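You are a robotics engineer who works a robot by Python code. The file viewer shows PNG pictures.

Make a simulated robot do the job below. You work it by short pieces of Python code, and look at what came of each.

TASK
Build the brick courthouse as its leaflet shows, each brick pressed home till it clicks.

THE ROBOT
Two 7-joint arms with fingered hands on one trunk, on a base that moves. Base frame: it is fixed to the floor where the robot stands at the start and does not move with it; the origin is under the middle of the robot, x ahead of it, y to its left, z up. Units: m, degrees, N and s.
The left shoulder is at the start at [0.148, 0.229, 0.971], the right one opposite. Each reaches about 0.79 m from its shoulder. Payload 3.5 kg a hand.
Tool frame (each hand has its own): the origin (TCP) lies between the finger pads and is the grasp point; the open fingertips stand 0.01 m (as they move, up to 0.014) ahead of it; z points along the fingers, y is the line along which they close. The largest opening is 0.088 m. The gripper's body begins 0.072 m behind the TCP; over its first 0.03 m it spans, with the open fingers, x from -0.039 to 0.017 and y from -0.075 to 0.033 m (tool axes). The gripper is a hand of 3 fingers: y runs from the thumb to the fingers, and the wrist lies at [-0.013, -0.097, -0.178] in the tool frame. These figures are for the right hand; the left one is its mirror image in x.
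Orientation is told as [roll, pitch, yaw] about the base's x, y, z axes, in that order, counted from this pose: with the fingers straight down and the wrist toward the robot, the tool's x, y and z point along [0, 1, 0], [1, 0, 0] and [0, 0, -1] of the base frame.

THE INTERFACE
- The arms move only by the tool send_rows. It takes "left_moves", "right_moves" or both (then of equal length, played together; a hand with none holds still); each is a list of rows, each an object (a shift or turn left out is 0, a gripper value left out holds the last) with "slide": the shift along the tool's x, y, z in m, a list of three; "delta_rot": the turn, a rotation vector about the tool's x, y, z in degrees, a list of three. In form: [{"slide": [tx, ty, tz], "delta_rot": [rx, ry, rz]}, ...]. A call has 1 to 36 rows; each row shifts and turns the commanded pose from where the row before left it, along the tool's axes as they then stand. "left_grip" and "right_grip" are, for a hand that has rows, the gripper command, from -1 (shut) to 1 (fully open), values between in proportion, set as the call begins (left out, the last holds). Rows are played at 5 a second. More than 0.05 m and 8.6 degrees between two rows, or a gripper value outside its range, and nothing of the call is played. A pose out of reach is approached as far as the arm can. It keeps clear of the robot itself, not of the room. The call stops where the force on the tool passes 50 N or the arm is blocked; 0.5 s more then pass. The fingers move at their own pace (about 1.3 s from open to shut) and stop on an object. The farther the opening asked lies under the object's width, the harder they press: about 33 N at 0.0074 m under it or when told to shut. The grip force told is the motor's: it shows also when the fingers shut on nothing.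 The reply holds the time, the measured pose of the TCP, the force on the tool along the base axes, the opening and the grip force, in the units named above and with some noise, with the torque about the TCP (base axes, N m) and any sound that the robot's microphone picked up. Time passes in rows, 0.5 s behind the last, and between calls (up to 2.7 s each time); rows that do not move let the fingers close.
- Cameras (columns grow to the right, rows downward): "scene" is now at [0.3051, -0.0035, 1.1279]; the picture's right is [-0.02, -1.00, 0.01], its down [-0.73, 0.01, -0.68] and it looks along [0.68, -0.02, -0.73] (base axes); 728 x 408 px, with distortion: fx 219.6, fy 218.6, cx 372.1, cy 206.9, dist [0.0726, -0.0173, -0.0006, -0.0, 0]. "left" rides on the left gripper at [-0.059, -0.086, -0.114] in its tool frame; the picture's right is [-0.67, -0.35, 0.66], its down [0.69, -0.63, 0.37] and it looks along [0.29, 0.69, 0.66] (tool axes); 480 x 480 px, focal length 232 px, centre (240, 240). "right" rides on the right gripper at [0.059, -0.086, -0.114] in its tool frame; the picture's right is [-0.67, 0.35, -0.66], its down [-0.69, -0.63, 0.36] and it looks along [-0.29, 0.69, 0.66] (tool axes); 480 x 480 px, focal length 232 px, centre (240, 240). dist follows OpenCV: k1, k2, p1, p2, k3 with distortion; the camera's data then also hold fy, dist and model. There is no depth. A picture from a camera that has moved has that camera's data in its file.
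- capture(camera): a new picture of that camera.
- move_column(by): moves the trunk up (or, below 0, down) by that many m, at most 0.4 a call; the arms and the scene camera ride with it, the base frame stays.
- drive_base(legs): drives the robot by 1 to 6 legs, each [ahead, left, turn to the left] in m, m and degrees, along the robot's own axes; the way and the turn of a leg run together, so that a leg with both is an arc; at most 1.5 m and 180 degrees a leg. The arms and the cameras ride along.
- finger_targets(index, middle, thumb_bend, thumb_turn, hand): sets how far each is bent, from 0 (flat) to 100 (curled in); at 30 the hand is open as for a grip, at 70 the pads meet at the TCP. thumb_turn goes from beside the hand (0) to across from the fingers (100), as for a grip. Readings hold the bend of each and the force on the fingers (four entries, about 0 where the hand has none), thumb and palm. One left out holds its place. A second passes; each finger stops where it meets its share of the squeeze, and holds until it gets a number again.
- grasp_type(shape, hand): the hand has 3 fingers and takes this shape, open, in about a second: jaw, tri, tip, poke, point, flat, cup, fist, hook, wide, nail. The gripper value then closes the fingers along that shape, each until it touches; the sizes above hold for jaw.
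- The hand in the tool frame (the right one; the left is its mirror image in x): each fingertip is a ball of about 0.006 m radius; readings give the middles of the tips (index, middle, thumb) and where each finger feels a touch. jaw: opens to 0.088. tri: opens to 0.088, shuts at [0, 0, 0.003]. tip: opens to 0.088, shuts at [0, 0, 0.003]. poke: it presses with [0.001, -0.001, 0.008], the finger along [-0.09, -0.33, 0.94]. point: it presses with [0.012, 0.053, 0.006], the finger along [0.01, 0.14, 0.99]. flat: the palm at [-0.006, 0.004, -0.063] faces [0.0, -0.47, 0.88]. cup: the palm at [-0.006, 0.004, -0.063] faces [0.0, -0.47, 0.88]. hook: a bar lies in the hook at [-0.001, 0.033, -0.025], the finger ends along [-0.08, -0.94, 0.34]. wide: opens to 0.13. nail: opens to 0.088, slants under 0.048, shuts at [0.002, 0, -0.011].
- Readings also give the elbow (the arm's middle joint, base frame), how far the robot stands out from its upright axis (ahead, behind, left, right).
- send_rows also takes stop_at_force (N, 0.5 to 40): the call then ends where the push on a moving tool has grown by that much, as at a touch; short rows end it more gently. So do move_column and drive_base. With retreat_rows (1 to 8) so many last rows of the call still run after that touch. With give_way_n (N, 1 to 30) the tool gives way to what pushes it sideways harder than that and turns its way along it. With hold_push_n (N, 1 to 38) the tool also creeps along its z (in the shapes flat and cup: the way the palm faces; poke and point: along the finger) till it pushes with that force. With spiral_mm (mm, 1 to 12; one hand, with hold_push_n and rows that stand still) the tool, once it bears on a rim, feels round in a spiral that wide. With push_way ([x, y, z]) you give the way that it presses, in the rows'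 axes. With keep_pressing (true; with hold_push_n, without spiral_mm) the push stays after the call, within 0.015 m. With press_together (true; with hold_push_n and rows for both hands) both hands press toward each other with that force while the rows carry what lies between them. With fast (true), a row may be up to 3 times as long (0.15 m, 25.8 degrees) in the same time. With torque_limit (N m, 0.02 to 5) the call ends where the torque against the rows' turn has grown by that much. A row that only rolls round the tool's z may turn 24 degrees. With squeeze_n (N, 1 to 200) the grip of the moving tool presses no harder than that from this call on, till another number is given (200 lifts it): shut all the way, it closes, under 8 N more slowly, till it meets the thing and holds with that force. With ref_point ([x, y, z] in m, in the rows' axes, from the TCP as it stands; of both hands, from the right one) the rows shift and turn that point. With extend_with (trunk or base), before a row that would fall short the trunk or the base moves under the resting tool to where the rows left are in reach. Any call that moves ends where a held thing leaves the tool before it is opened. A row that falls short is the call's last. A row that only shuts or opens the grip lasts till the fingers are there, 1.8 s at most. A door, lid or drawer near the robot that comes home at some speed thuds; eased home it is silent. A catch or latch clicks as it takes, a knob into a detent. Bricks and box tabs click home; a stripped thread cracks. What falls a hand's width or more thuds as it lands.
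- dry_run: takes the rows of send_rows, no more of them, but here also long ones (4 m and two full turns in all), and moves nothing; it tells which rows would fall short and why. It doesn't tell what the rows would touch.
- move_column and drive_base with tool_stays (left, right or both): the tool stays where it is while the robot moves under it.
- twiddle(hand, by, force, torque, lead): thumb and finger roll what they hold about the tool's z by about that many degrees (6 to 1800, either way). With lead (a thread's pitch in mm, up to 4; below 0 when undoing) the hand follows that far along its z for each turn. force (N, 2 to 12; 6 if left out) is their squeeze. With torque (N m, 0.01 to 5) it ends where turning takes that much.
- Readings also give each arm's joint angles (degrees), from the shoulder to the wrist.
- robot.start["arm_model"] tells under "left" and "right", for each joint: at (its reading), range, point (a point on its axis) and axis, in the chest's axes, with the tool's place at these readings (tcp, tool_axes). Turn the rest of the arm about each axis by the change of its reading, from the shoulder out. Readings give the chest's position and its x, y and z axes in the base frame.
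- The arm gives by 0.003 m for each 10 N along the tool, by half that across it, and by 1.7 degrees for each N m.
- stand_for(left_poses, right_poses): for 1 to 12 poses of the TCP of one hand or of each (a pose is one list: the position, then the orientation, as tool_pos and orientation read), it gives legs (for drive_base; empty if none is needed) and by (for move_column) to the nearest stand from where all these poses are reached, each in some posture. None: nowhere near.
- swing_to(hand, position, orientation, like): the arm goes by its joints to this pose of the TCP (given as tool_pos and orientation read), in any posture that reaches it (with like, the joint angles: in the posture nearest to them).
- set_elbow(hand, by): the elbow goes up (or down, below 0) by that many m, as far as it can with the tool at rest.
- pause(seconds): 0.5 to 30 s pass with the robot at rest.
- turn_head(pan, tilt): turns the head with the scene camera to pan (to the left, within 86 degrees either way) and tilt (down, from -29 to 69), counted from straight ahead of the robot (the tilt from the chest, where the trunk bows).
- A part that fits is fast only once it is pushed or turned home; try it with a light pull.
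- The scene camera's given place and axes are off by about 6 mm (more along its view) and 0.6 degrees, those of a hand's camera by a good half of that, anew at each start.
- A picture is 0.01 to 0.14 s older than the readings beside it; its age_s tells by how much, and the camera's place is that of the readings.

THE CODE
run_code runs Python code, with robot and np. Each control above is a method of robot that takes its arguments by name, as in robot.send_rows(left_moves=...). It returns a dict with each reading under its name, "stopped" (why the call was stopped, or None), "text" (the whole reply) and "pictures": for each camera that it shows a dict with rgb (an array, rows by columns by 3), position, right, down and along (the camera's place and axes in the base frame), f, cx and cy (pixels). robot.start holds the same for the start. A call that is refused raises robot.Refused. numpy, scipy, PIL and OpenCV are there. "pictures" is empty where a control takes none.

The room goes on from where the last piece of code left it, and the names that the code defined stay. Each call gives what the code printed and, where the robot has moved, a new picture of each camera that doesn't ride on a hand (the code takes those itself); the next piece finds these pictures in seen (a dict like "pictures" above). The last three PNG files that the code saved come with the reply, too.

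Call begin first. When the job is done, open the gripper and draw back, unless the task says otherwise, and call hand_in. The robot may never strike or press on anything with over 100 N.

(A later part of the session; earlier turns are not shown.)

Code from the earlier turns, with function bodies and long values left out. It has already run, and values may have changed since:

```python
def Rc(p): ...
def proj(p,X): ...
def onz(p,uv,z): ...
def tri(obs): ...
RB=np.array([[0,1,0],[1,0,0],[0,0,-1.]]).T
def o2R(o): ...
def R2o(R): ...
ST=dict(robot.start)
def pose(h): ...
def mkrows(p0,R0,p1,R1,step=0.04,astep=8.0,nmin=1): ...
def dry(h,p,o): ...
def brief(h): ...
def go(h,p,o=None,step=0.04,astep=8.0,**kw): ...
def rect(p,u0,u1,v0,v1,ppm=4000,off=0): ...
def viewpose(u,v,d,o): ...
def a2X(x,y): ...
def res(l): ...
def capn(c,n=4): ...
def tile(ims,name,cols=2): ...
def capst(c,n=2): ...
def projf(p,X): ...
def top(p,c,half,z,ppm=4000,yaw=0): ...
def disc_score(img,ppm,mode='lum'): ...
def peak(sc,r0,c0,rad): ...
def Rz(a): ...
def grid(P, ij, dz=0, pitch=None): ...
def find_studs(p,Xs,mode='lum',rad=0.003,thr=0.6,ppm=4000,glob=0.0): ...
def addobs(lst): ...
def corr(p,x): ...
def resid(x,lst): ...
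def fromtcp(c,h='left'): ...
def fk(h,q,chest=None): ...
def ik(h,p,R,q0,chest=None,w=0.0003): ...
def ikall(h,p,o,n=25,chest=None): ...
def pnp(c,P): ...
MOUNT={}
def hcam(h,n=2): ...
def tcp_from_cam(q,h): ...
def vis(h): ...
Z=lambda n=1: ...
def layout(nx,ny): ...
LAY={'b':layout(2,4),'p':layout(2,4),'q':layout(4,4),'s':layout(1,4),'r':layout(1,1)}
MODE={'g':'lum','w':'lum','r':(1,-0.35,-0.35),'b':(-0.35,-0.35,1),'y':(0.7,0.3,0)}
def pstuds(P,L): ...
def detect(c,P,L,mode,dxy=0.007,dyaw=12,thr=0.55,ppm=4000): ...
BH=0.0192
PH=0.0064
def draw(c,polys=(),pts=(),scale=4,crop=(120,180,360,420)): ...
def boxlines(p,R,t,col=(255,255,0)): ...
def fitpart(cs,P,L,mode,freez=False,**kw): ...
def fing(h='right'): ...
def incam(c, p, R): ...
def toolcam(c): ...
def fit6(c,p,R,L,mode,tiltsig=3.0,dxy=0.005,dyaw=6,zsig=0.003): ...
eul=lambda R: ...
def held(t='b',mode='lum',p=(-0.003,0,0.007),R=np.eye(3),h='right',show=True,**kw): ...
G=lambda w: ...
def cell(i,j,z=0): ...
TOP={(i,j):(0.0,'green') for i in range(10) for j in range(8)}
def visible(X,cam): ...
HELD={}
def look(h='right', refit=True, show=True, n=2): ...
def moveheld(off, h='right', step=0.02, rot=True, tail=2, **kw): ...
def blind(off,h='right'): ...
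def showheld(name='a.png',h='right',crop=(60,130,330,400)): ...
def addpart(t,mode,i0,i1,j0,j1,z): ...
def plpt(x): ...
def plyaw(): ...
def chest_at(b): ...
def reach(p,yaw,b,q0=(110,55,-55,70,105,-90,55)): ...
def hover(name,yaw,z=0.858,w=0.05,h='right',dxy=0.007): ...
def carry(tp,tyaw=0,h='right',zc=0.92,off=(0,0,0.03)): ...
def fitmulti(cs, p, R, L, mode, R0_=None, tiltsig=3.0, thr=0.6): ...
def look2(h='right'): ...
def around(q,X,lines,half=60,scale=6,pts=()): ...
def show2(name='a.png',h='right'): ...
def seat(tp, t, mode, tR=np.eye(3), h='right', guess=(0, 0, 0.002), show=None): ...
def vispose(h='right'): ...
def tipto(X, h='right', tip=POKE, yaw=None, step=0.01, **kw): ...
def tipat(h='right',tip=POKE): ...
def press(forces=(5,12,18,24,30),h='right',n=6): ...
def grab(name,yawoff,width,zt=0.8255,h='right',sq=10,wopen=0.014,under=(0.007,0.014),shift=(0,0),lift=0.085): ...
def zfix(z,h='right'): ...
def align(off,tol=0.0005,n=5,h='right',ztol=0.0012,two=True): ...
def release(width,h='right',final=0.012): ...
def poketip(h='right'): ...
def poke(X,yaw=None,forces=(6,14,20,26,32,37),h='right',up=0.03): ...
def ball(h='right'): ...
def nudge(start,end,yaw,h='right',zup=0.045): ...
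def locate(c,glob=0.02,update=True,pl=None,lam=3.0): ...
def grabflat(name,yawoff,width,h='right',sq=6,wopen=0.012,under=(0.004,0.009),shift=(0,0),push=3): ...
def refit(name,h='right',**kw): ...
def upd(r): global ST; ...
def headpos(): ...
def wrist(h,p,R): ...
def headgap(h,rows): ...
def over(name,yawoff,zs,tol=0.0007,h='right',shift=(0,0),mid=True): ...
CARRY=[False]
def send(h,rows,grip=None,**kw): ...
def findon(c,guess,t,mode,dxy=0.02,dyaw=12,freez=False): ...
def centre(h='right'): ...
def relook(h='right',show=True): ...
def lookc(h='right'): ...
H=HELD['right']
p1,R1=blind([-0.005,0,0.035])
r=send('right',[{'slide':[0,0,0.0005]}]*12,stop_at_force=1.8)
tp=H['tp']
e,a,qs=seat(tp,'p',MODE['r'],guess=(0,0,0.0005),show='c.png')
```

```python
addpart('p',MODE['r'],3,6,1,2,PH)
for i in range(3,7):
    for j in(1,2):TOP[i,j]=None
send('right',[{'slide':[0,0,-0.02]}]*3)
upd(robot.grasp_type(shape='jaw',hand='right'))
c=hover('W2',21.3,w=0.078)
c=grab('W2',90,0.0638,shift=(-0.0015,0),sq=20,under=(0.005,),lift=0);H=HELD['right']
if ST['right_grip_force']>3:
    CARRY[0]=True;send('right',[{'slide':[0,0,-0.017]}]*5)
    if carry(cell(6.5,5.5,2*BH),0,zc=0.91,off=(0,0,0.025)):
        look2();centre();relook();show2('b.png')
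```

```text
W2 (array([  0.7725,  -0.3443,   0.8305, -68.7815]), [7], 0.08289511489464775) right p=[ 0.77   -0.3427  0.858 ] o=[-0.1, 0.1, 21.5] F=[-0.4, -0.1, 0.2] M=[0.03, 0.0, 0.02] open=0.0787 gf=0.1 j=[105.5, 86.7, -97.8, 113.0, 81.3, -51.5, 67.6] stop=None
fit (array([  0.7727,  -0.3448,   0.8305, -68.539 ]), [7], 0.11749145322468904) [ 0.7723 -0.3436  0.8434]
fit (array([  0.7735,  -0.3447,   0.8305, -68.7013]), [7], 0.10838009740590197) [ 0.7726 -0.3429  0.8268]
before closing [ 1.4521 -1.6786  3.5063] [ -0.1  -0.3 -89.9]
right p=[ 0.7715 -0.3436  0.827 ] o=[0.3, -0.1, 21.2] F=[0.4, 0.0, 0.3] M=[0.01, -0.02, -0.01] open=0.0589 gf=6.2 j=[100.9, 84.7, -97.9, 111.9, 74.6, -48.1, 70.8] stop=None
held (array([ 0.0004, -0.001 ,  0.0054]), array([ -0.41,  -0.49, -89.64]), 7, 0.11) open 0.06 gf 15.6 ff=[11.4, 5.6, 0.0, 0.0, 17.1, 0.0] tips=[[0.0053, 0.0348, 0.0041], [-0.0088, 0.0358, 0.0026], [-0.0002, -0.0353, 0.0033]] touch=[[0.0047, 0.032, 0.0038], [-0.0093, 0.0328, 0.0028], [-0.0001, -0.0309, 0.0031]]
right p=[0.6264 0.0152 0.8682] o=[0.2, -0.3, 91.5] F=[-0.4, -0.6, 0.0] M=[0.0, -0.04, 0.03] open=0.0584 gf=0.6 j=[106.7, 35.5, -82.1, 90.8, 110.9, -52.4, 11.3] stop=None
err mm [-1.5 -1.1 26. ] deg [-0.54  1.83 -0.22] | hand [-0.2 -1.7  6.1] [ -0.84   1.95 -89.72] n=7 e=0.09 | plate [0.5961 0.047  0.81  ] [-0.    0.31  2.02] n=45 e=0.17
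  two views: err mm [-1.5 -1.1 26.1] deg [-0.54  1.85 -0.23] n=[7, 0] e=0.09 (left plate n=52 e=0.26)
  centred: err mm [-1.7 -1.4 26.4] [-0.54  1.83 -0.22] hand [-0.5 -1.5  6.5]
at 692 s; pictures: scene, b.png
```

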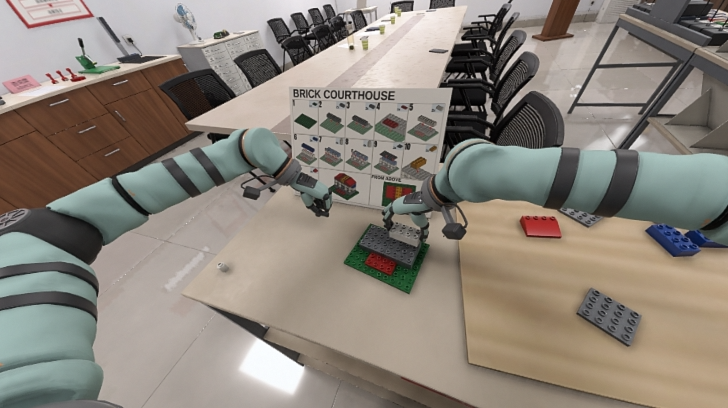

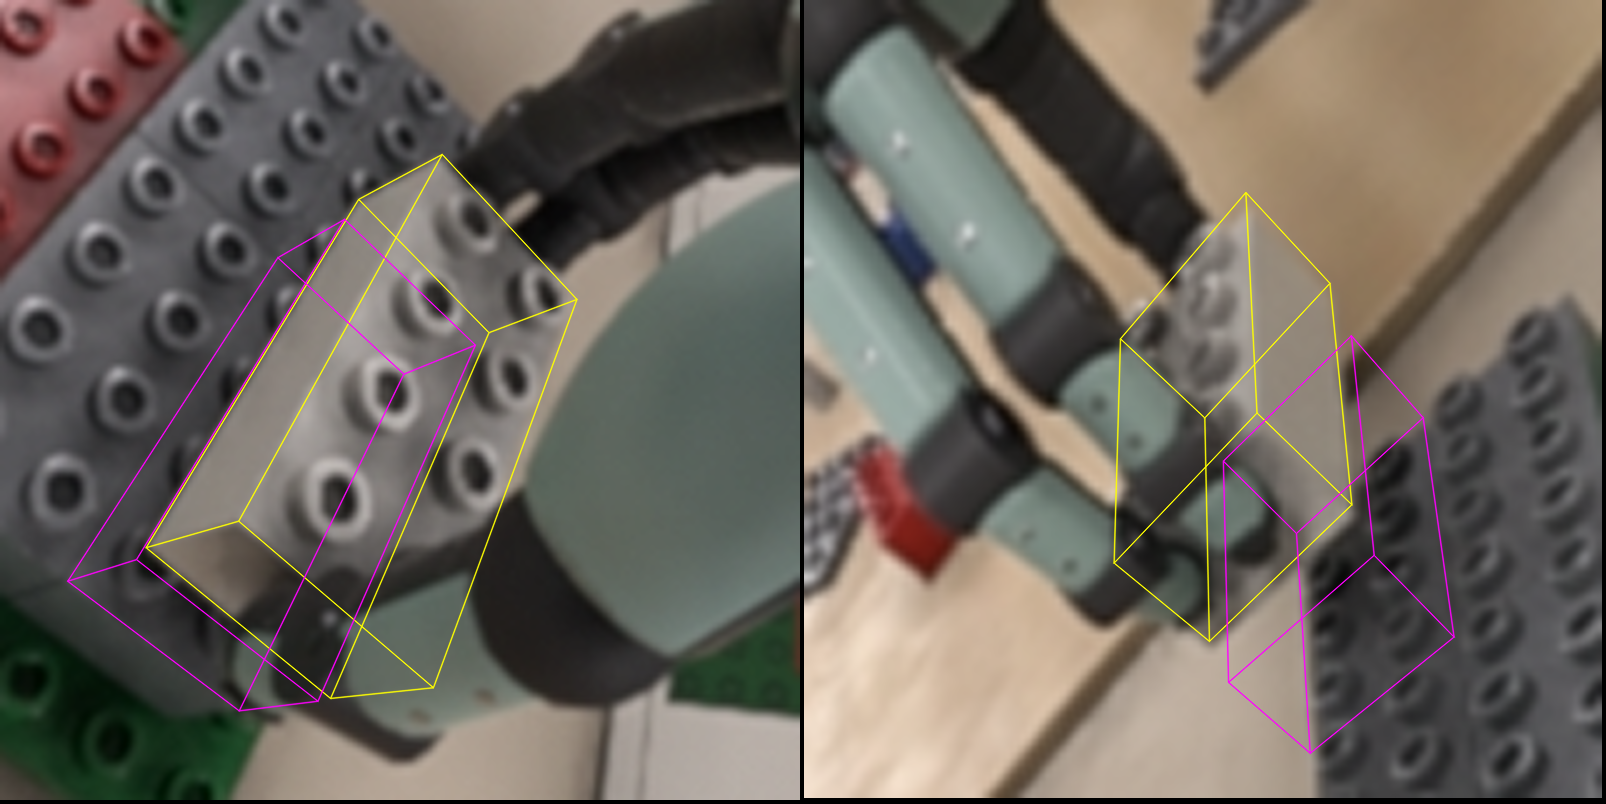

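```python
def align(off,tol=0.0005,n=5,h='right',ztol=0.0012,lk=None):
    off=np.array(off);lk=lk or look2
    for k in range(n):
        e,a=lk(h)
        if np.abs((e-off)[:2]).max()<tol and abs(e[2]-off[2])<ztol and np.abs(a).max()<0.9:return True
        r=moveheld(off,h,rot=np.abs(a).max()>0.6,step=0.004)
    e,a=lk(h);return np.abs((e-off)[:2]).max()<tol*1.6
def setdown(lk,off=(0,0),h='right',tol=0.0007,push=(10,15)):
    # touch the studs, check the place with the known height, correct if needed, then start the part
    bias=np.zeros(2)
    for k in range(3):
        if not align([off[0]-bias[0],off[1]-bias[1],0.0065],h=h,lk=lk,tol=0.0006):print('align not within tolerance')
        send(h,Z(6),hold_push_n=4);e,a=lk(h);ez=zfix(0.0036,h);print(ST[h+'_ft_force'],ST[h+'_grip_force'])
        if np.abs(ez[:2]).max()<tol and abs(a[2])<1.0:break
        bias=(ez-e)[:2];send(h,[{'slide':[0,0,-0.0015]}]*2+Z(1))
    else: return False
    for f in push:
        r=send(h,Z(6),hold_push_n=f);print(f,ST[h+'_ft_force'],ST[h+'_grip_force']);lk(h)
    if push: send(h,Z(5),hold_push_n=3)
    return True
send('right',Z(3),grip=G(0.050),squeeze_n=10);print(brief('right'))
lookc();moveheld([0,0,0.012],step=0.005)
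ok=setdown(lookc);print(ok);showheld('b.png');
```

```text
right p=[0.6266 0.0152 0.8683] o=[0.2, -0.3, 91.5] F=[-1.1, 0.2, -0.6] M=[0.04, 0.01, 0.0] open=0.0591 gf=10.2 j=[106.7, 35.5, -82.1, 90.8, 110.9, -52.4, 11.3] stop=None
err mm [-1.  0. 25.] deg [ 0.    1.1  -0.76] | hand [ 0.9 -1.9  4.9] [ -0.31   1.19 -90.26] n=7 e=0.13 | plate [0.5961 0.047  0.8099] [-0.01  0.29  2.01] n=45 e=0.15
  centred: err mm [-1.4 -0.5 25.7] [ 0.    1.1  -0.76] hand [ 0.4 -1.5  5.6]
err mm [ 0.6  1.5 11. ] deg [ 0.6  -0.08  0.32] | hand [ 1.  -2.   4.8] [ -0.21   0.88 -90.17] n=7 e=0.14 | plate [0.5962 0.0456 0.8106] [-0.21  0.36  2.11] n=45 e=0.19
  centred: err mm [ 0.1  0.8 11.9] [ 0.6  -0.08  0.32] hand [ 0.4 -1.5  5.6]
err mm [0.  0.6 5.9] deg [ 0.43 -0.04  0.13] | hand [ 1.  -2.   4.8] [ -0.36   0.85 -90.36] n=7 e=0.19 | plate [0.5949 0.0466 0.8108] [-0.18  0.3   2.12] n=45 e=0.21
  centred: err mm [-0.4 -0.   6.7] [ 0.43 -0.04  0.13] hand [ 0.4 -1.5  5.6]
err mm [0.4 0.6 2.7] deg [ 0.78 -0.09  0.14] | hand [ 1.2 -2.   5. ] [ -0.04   0.81 -90.22] n=7 e=0.16 | plate [0.5963 0.0465 0.8102] [-0.21  0.3   2.24] n=46 e=0.20
  centred: err mm [-0.4 -0.4  4. ] [ 0.78 -0.09  0.14] hand [ 0.2 -1.3  6.3]
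  with known height: err mm [-0.2 -0.1  3.6]
[-1.2, 0.3, 2.7] 10.3
10 [-0.9, 0.0, 10.8] 9.6
err mm [0.3 0.7 2.4] deg [ 0.6  -0.22  0.31] | hand [ 1.3 -2.2  6.1] [ -0.32   0.72 -89.96] n=7 e=0.15 | plate [0.5964 0.0465 0.8095] [-0.23  0.23  2.23] n=46 e=0.21
  centred: err mm [-0.8 -0.8  4.1] [ 0.6  -0.22  0.31] hand [-0.2 -1.2  7.9]
15 [-0.4, -0.3, 10.6] 9.4
err mm [0.2 0.5 2.6] deg [ 0.37 -0.26  0.27] | hand [ 1.1 -2.3 10.7] [ -0.63   0.72 -89.97] n=7 e=0.16 | plate [0.5956 0.0471 0.8102] [-0.2   0.17  2.36] n=46 e=0.22
  centred: err mm [-0.5 -0.6  3.8] [ 0.37 -0.26  0.27] hand [ 0.  -1.6 12. ]
True
at 701 s; pictures: scene, b.png
```

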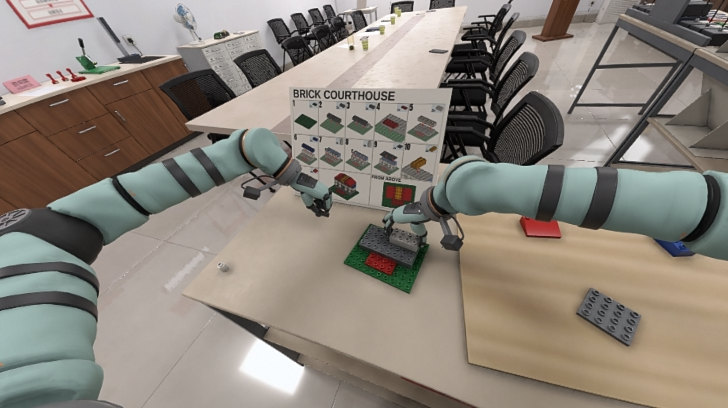

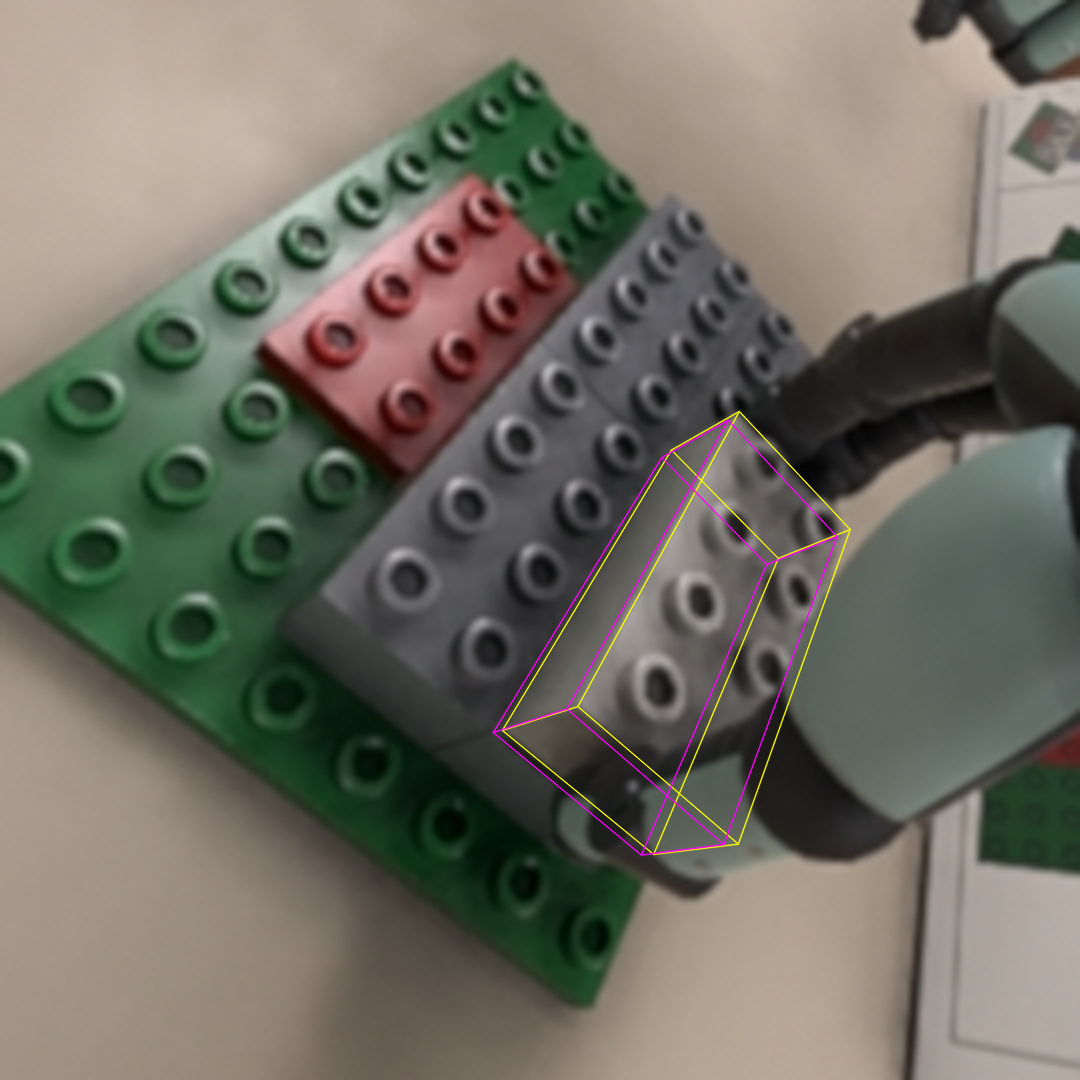

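```python
def finish(width,yaw,mode,h='right',t=None):
    H=HELD[h];tp=H['tp'];t=t or H['t'];CARRY[0]=False;tR=H['tR']
    release(width,h);send(h,[{'slide':[0,0,-0.006]}]*2+[{'slide':[0,0,-0.01]}]*3+Z(1))
    e,a,qs=seat(tp,t,mode,tR=tR,guess=(0,0,0.003),show='b.png')
    if np.abs(e[:2]).max()>0.001 or np.abs(a).max()>2: print('not pressed: off its seat');return False
    ok=poke(tp+[0,0,0.003],yaw=yaw);e,a,qs=seat(tp,t,mode,tR=tR,guess=(0,0,0.0005),show='c.png');return ok
ok=finish(0.0638,90,'lum');print(ok)
```

```text
seat: err mm [-0.2  0.2  3.1] deg [0.04 0.19 0.13] n=[8, 4] e=0.15 plate [0.5947 0.0472 0.8092] 2.26
over [-0.7 -0.5  3.4]
6 [0.6306, 0.0126, 0.8574] [0.3, 1.0, 5.9] [5.6, 0.0, 0.0, 0.0, 0.1, 0.1] [[0.0035, 0.0034, 0.0093], None, None]
14 [0.6316, 0.0143, 0.8557] [3.4, 2.5, 14.3] [13.7, 0.1, 0.1, 0.1, 0.1, 0.0] [[0.0048, 0.0027, 0.0088], None, None]
20 [0.6302, 0.0148, 0.8531] [1.0, 2.1, 20.5] [20.9, 0.0, 0.1, 0.0, 0.0, 0.1] [[0.0039, 0.0017, 0.0081], None, None]
26 [0.6308, 0.0133, 0.8537] [1.6, 2.1, 24.6] [25.3, 0.0, 0.0, 0.0, 0.0, 0.0] [[0.004, 0.0026, 0.0085], None, None]
   >> heard: click
32 [0.6311, 0.0128, 0.8535] [2.1, -0.2, 31.9] [32.3, 0.1, 0.1, 0.1, 0.0, 0.0] [[0.0038, 0.0031, 0.008], None, None]
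click [-0.5 -3.2 -6.2]
  seat: err mm [-0.3  0.1 -0.1] deg [-0.1   0.25 -0.11] n=[5, 6] e=0.17 plate [0.5963 0.0527 0.8099] 3.72
True
at 718 s; pictures: scene, b.png, c.png
```

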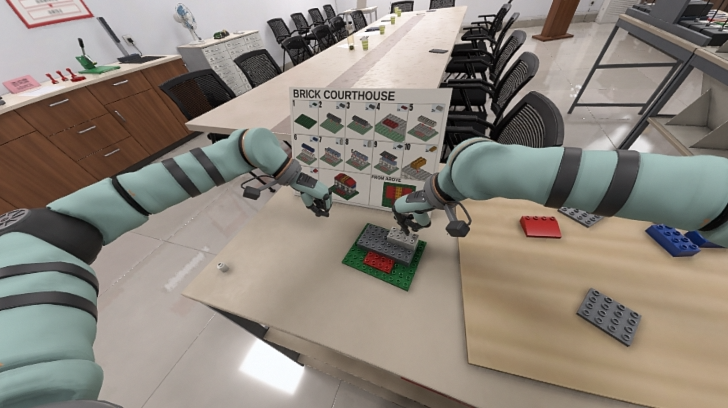

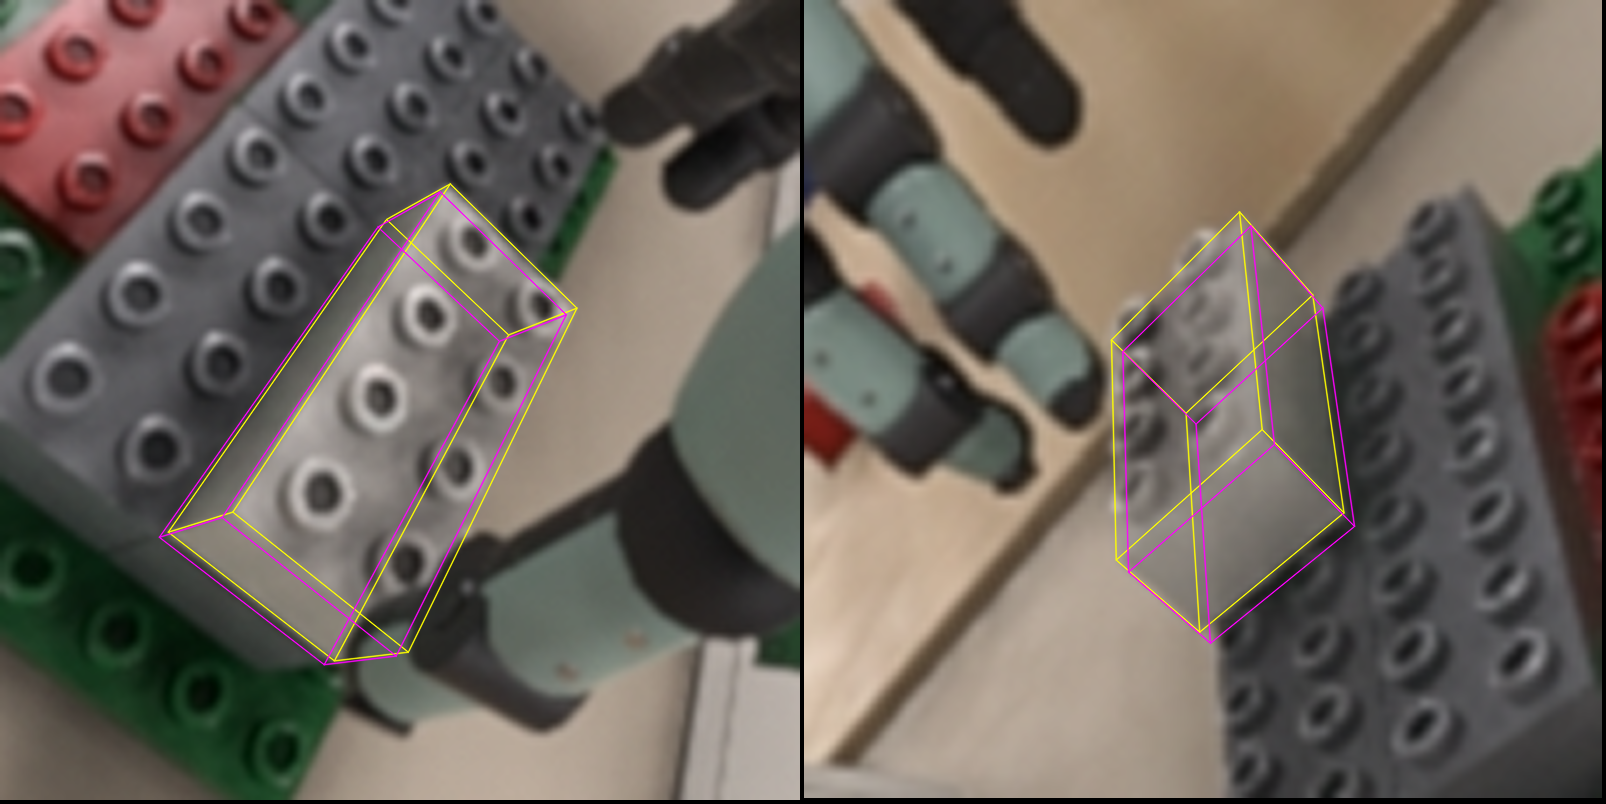

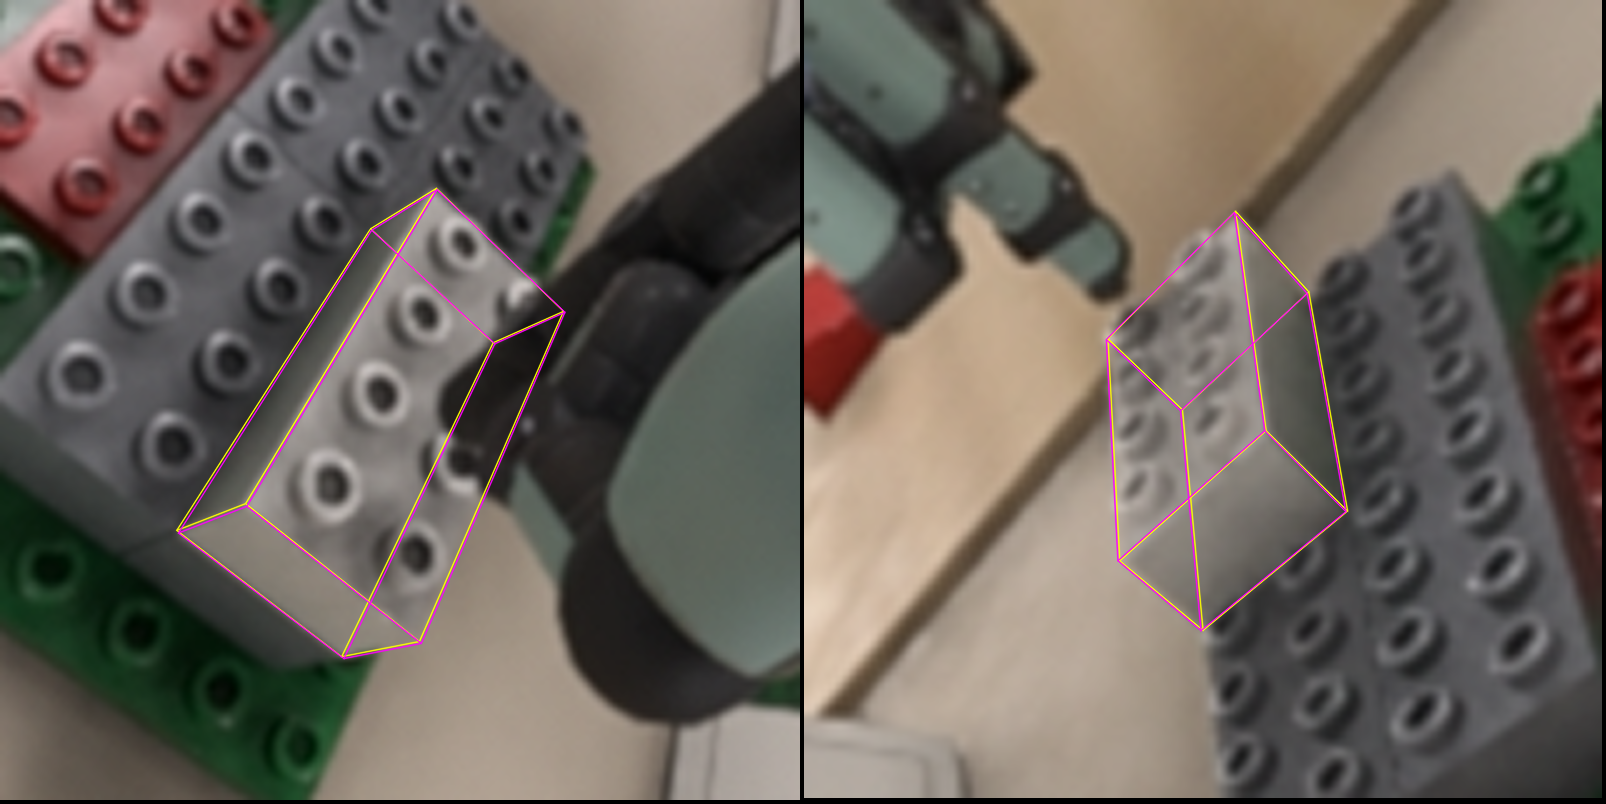

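```python
addpart('b','lum',5,8,5,6,2*BH)
def leave(h='right'):
    send(h,[{'slide':[0,0,-0.015]}]*2);upd(robot.grasp_type(shape='jaw',hand=h))
leave()
c=hover('W1',2.7,w=0.048)
if c is not None:
    c=grab('W1',0,0.0318,sq=9,under=(0.006,0.012),lift=0);H=HELD['right']
    if ST['right_grip_force']>3:
        CARRY[0]=True;send('right',[{'slide':[0,0,-0.017]}]*5)
        if carry(cell(2.5,5.5,2*BH),0,zc=0.91,off=(0,0.003,0.03)):
            look2();show2('b.png')
```

```text
W1 (array([ 0.9572, -0.1978,  0.8305,  2.7436]), [7], 0.18589019550271385) right p=[ 0.9565 -0.1979  0.8596] o=[-0.2, 0.0, 2.8] F=[0.9, -0.2, -0.2] M=[-0.01, 0.01, 0.01] open=0.0485 gf=0.1 j=[106.8, 33.4, -96.7, 36.3, 102.7, -59.9, 59.1] stop=None
fit (array([ 0.9552, -0.1973,  0.8305,  2.5845]), [5], 0.11058339978062924) [ 0.9573 -0.1973  0.8424]
fit (array([ 0.9542, -0.1975,  0.8305,  2.927 ]), [6], 0.11400362364268932) [ 0.955  -0.1979  0.8253]
before closing [-0.7966  0.4639  5.2028] [0.   0.2  0.13]
right p=[ 0.9551 -0.198   0.8253] o=[0.0, -0.3, 2.8] F=[0.4, -0.8, 0.1] M=[0.0, 0.02, 0.0] open=0.0296 gf=9.1 j=[104.3, 31.1, -100.1, 34.1, 102.8, -55.0, 58.4] stop=None
held (array([ 0.0012, -0.0002,  0.0042]), array([ 0.83, -0.62, -0.79]), 5, 0.09) open 0.0296 gf 8.9 ff=[4.6, 3.0, 0.0, 0.0, 7.7, 0.1] tips=[[0.0055, 0.0199, 0.0025], [-0.0083, 0.0199, 0.0027], [0.0002, -0.0198, 0.0021]] touch=[[0.0051, 0.0159, 0.0028], [-0.0088, 0.0154, 0.0035], [-0.0002, -0.0155, 0.0018]]
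right p=[0.6285 0.0893 0.8751] o=[-0.5, 0.8, 4.4] F=[0.7, -0.4, -0.1] M=[0.0, 0.01, -0.02] open=0.0296 gf=9.4 j=[118.7, 6.5, -85.7, 70.2, 98.8, -101.8, 131.2] stop=None
err mm [ 2.1  2.5 32.1] deg [0.92 0.79 0.51] | hand [0.8 0.5 5. ] [ 1.51  0.26 -0.32] n=5 e=0.09 | plate [0.5971 0.0534 0.8097] [0.09 0.27 3.57] n=50 e=0.27
  two views: err mm [ 1.6  2.8 32.9] deg [0.57 1.35 0.41] n=[5, 7] e=0.27 (left plate n=49 e=0.28)
at 741 s; pictures: scene, b.png
```

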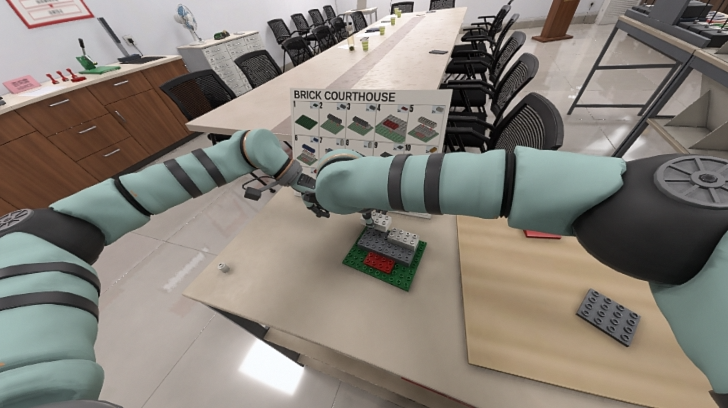

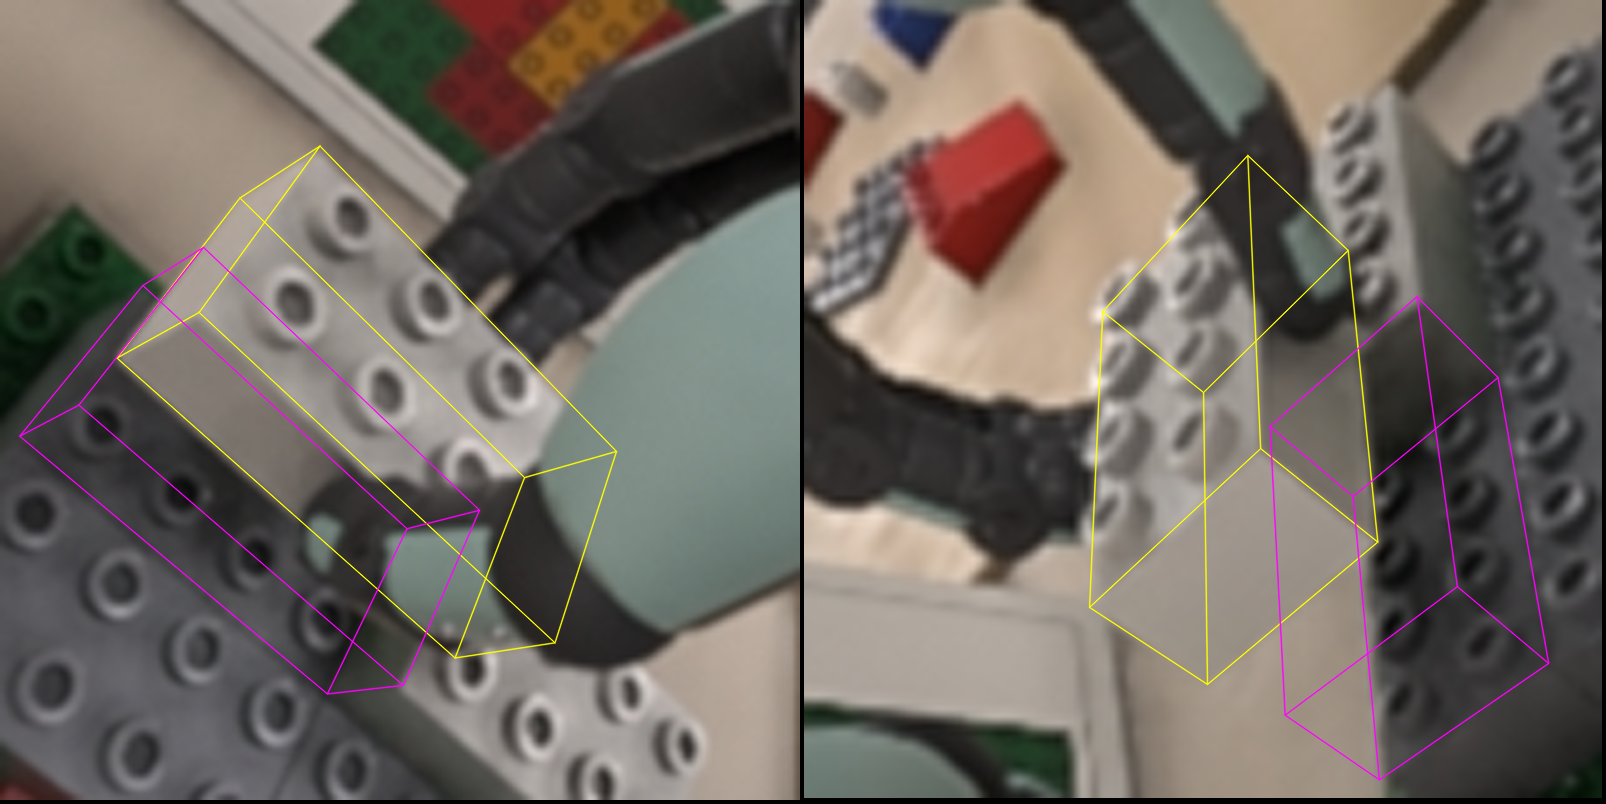

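```python
import inspect
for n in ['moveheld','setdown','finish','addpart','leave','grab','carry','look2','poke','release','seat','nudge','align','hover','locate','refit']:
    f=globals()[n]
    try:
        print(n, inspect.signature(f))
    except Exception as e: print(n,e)
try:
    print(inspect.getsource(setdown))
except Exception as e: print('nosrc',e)
print(HELD['right'].keys())
print(pose('right'))
```

```text
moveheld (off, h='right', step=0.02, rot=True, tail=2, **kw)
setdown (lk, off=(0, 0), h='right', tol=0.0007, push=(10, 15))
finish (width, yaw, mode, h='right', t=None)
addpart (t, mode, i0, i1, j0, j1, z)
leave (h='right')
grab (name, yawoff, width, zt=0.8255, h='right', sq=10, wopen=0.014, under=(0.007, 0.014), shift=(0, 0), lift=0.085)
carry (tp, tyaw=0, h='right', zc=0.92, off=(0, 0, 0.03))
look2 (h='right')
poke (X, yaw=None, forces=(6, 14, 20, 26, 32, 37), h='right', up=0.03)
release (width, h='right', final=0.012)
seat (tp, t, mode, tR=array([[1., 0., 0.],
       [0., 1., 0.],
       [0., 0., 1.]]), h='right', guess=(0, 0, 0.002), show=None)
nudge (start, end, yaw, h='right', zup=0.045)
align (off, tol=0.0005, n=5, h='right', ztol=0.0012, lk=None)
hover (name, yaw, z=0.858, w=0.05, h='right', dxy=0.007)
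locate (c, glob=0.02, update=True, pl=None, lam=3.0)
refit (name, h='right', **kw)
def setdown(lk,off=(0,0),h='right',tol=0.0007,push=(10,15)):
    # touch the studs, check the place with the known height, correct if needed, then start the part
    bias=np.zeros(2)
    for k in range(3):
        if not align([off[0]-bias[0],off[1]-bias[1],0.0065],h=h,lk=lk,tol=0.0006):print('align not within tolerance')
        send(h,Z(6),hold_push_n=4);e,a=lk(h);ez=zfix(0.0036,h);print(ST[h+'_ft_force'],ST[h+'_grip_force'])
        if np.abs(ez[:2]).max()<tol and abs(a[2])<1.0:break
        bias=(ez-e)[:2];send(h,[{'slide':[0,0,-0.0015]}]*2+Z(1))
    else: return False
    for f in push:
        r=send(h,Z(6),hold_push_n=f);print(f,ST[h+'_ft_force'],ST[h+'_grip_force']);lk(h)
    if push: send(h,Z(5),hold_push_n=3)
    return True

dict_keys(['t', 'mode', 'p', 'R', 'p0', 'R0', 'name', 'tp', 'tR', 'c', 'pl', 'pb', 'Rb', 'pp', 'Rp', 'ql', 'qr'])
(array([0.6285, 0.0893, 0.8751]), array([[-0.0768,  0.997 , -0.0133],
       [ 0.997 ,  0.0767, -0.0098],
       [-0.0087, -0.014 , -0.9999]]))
at 741 s; pictures: none, as the robot has not moved
```

```python
print(LAY.keys(), {k:np.array(v).shape for k,v in LAY.items()}); print(LAY['s'],LAY['r']); print(MODE)
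```

```text
dict_keys(['b', 'p', 'q', 's', 'r']) {'b': (8, 3), 'p': (8, 3), 'q': (16, 3), 's': (4, 3), 'r': (1, 3)}
[[ 0.    -0.024  0.   ]
 [ 0.    -0.008  0.   ]
 [ 0.     0.008  0.   ]
 [ 0.     0.024  0.   ]] [[0. 0. 0.]]
{'g': 'lum', 'w': 'lum', 'r': (1, -0.35, -0.35), 'b': (-0.35, -0.35, 1), 'y': (0.7, 0.3, 0)}
at 741 s; pictures: none, as the robot has not moved
```

```python
look2()
r=moveheld([0,0.0025,0.012],step=0.005,stop_at_force=5);print(r['stopped'])
look2();show2('b.png')
```

```text
err mm [ 2.   2.5 32.1] deg [0.95 0.82 0.53] | hand [0.7 0.5 5. ] [ 1.55  0.3  -0.29] n=5 e=0.09 | plate [0.5971 0.0534 0.8097] [0.09 0.28 3.57] n=50 e=0.28
  two views: err mm [ 1.6  2.7 32.8] deg [0.63 1.39 0.34] n=[5, 7] e=0.21 (left plate n=46 e=0.25)
None
err mm [ 2.   1.8 12.6] deg [ 0.61 -0.31  0.05] | hand [0.3 0.7 5.5] [ 1.67  0.82 -0.3 ] n=5 e=0.06 | plate [0.5962 0.0526 0.8104] [0.06 0.52 3.74] n=43 e=0.30
  two views: err mm [ 2.1  1.8 12.5] deg [ 0.36 -0.43 -0.04] n=[5, 6] e=0.17 (left plate n=35 e=0.24)
at 742 s; pictures: scene, b.png
```

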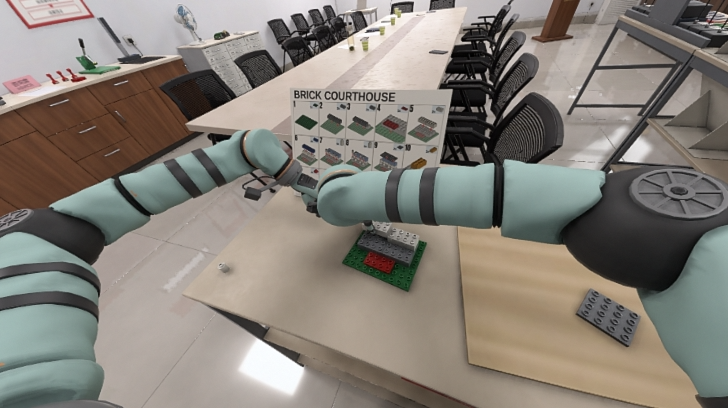

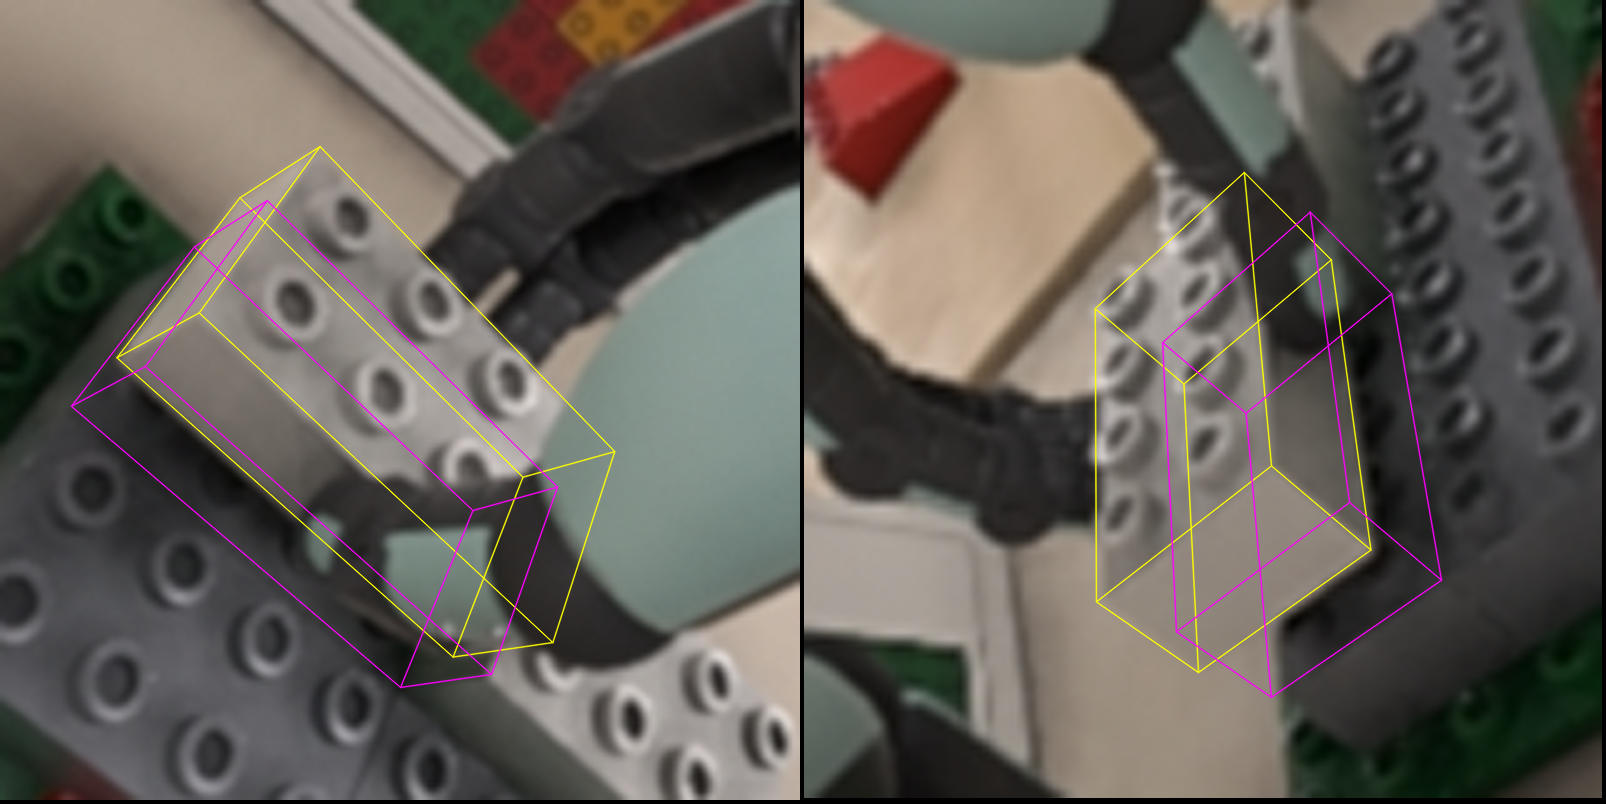

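```python
ok=setdown(look2,off=(0,0.0002),push=(9,));print(ok);show2('b.png')
```

```text
err mm [ 2.   1.8 12.6] deg [ 0.61 -0.3   0.05] | hand [0.4 0.7 5.5] [ 1.67  0.8  -0.3 ] n=5 e=0.06 | plate [0.5962 0.0526 0.8104] [0.06 0.5  3.74] n=41 e=0.27
  two views: err mm [ 2.1  1.8 12.5] deg [ 0.29 -0.24 -0.02] n=[5, 7] e=0.18 (left plate n=36 e=0.25)
err mm [-0.8  0.6  7. ] deg [ 0.53 -0.31  0.07] | hand [0.6 0.5 5.2] [ 1.64  0.58 -0.38] n=5 e=0.08 | plate [0.596  0.0521 0.8099] [0.11 0.28 3.64] n=42 e=0.25
  two views: err mm [-1.2  0.8  7.5] deg [ 0.15  0.11 -0.08] n=[5, 8] e=0.18 (left plate n=41 e=0.29)
err mm [0.1 0.1 5.9] deg [ 0.48 -0.28  0.04] | hand [0.6 0.6 5.2] [ 1.61  0.68 -0.38] n=5 e=0.08 | plate [0.5967 0.0531 0.8096] [0.14 0.35 3.67] n=43 e=0.27
  two views: err mm [-0.3  0.3  6.4] deg [0.38 0.26 0.09] n=[5, 8] e=0.17 (left plate n=40 e=0.30)
err mm [-0.4  0.3  3.5] deg [0.61 0.14 0.15] | hand [-0.2  0.8  6.5] [ 1.74  1.1  -0.29] n=5 e=0.03 | plate [0.5972 0.0532 0.81  ] [0.13 0.36 3.64] n=42 e=0.25
  two views: err mm [-0.2  0.2  3.5] deg [ 0.07  0.37 -0.03] n=[5, 8] e=0.17 (left plate n=39 e=0.28)
  with known height: err mm [-0.4  0.3  3.6]
[0.7, -0.2, 4.4] 9.0
9 [-1.0, 0.2, 8.3] 9.2
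err mm [-0.2  0.2  3.3] deg [ 0.07 -0.18 -0.04] | hand [0.1 0.8 7.2] [ 1.08  0.81 -0.46] n=5 e=0.07 | plate [0.596  0.053  0.8103] [0.02 0.29 3.67] n=42 e=0.28
  two views: err mm [-0.1  0.1  3.2] deg [-0.03  0.05 -0.1 ] n=[5, 8] e=0.14 (left plate n=42 e=0.30)
True
at 748 s; pictures: scene, b.png
```

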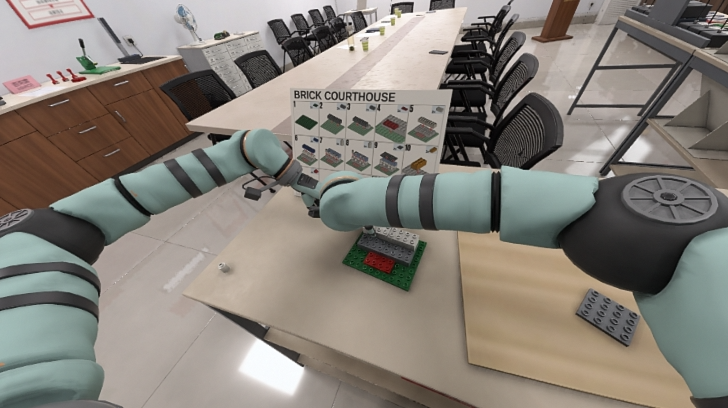

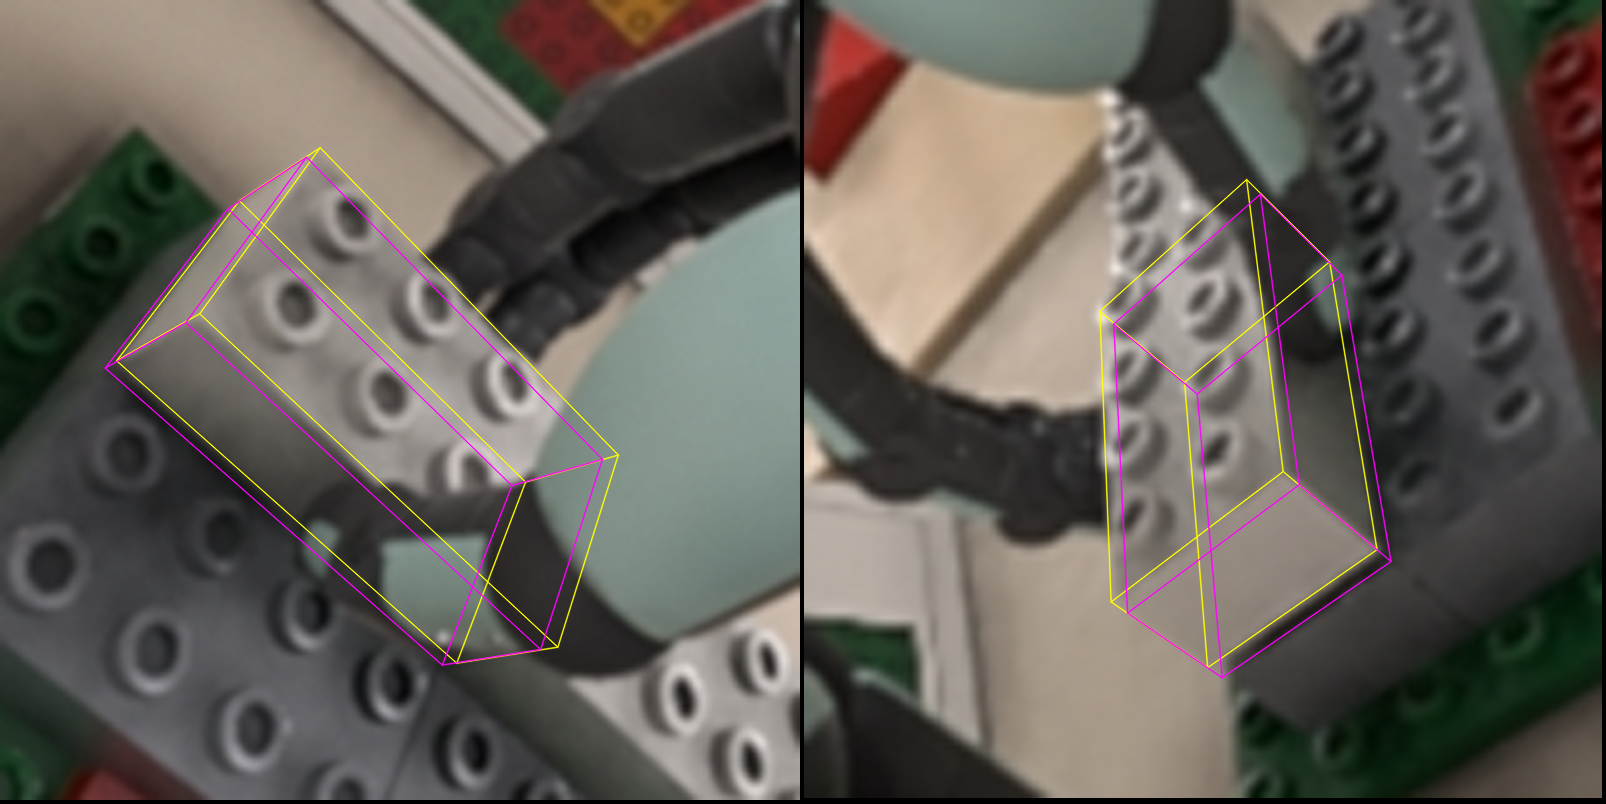

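```python
ok=finish(0.0318,20,'lum');print(ok)
```

```text
seat: err mm [-0.2  0.   3.2] deg [0.06 0.18 0.07] n=[7, 8] e=0.17 plate [0.5973 0.0523 0.8115] 3.68
over [-0.4  0.5  2.9]
6 [0.6206, 0.0839, 0.8569] [1.0, 1.1, 5.7] [5.0, 0.0, 0.0, 0.0, 0.0, 0.0] [[0.0013, -0.0014, 0.0054], None, None]
14 [0.621, 0.0837, 0.8534] [1.8, 1.4, 12.2] [12.5, 0.0, 0.1, 0.0, 0.0, 0.1] [[0.0048, -0.0006, 0.0071], None, None]
20 [0.6224, 0.0835, 0.8527] [5.3, 1.3, 17.4] [18.9, 0.0, 0.1, 0.1, 0.0, 0.0] [[0.0039, -0.007, 0.0051], None, None]
26 [0.6211, 0.0833, 0.8503] [0.7, -0.2, 28.1] [31.4, 0.1, 0.1, 0.1, 0.0, 0.0] [[0.0056, -0.008, 0.0053], None, None]
   >> heard: click
32 [0.6209, 0.0816, 0.8515] [-3.2, -3.2, 34.6] [35.6, 0.0, 0.0, 0.1, 0.1, 0.0] [[0.0041, -0.0039, 0.0056], None, None]
click [-6.5  0.3 -5.4]
   !! plate found [9. 8. 0.] mm from where expected
  seat: err mm [-0.3  0.   0.1] deg [0.07 0.29 0.16] n=[6, 7] e=0.31 plate [0.6023 0.0572 0.8096] 0.3
True
at 766 s; pictures: scene, b.png, c.png
```

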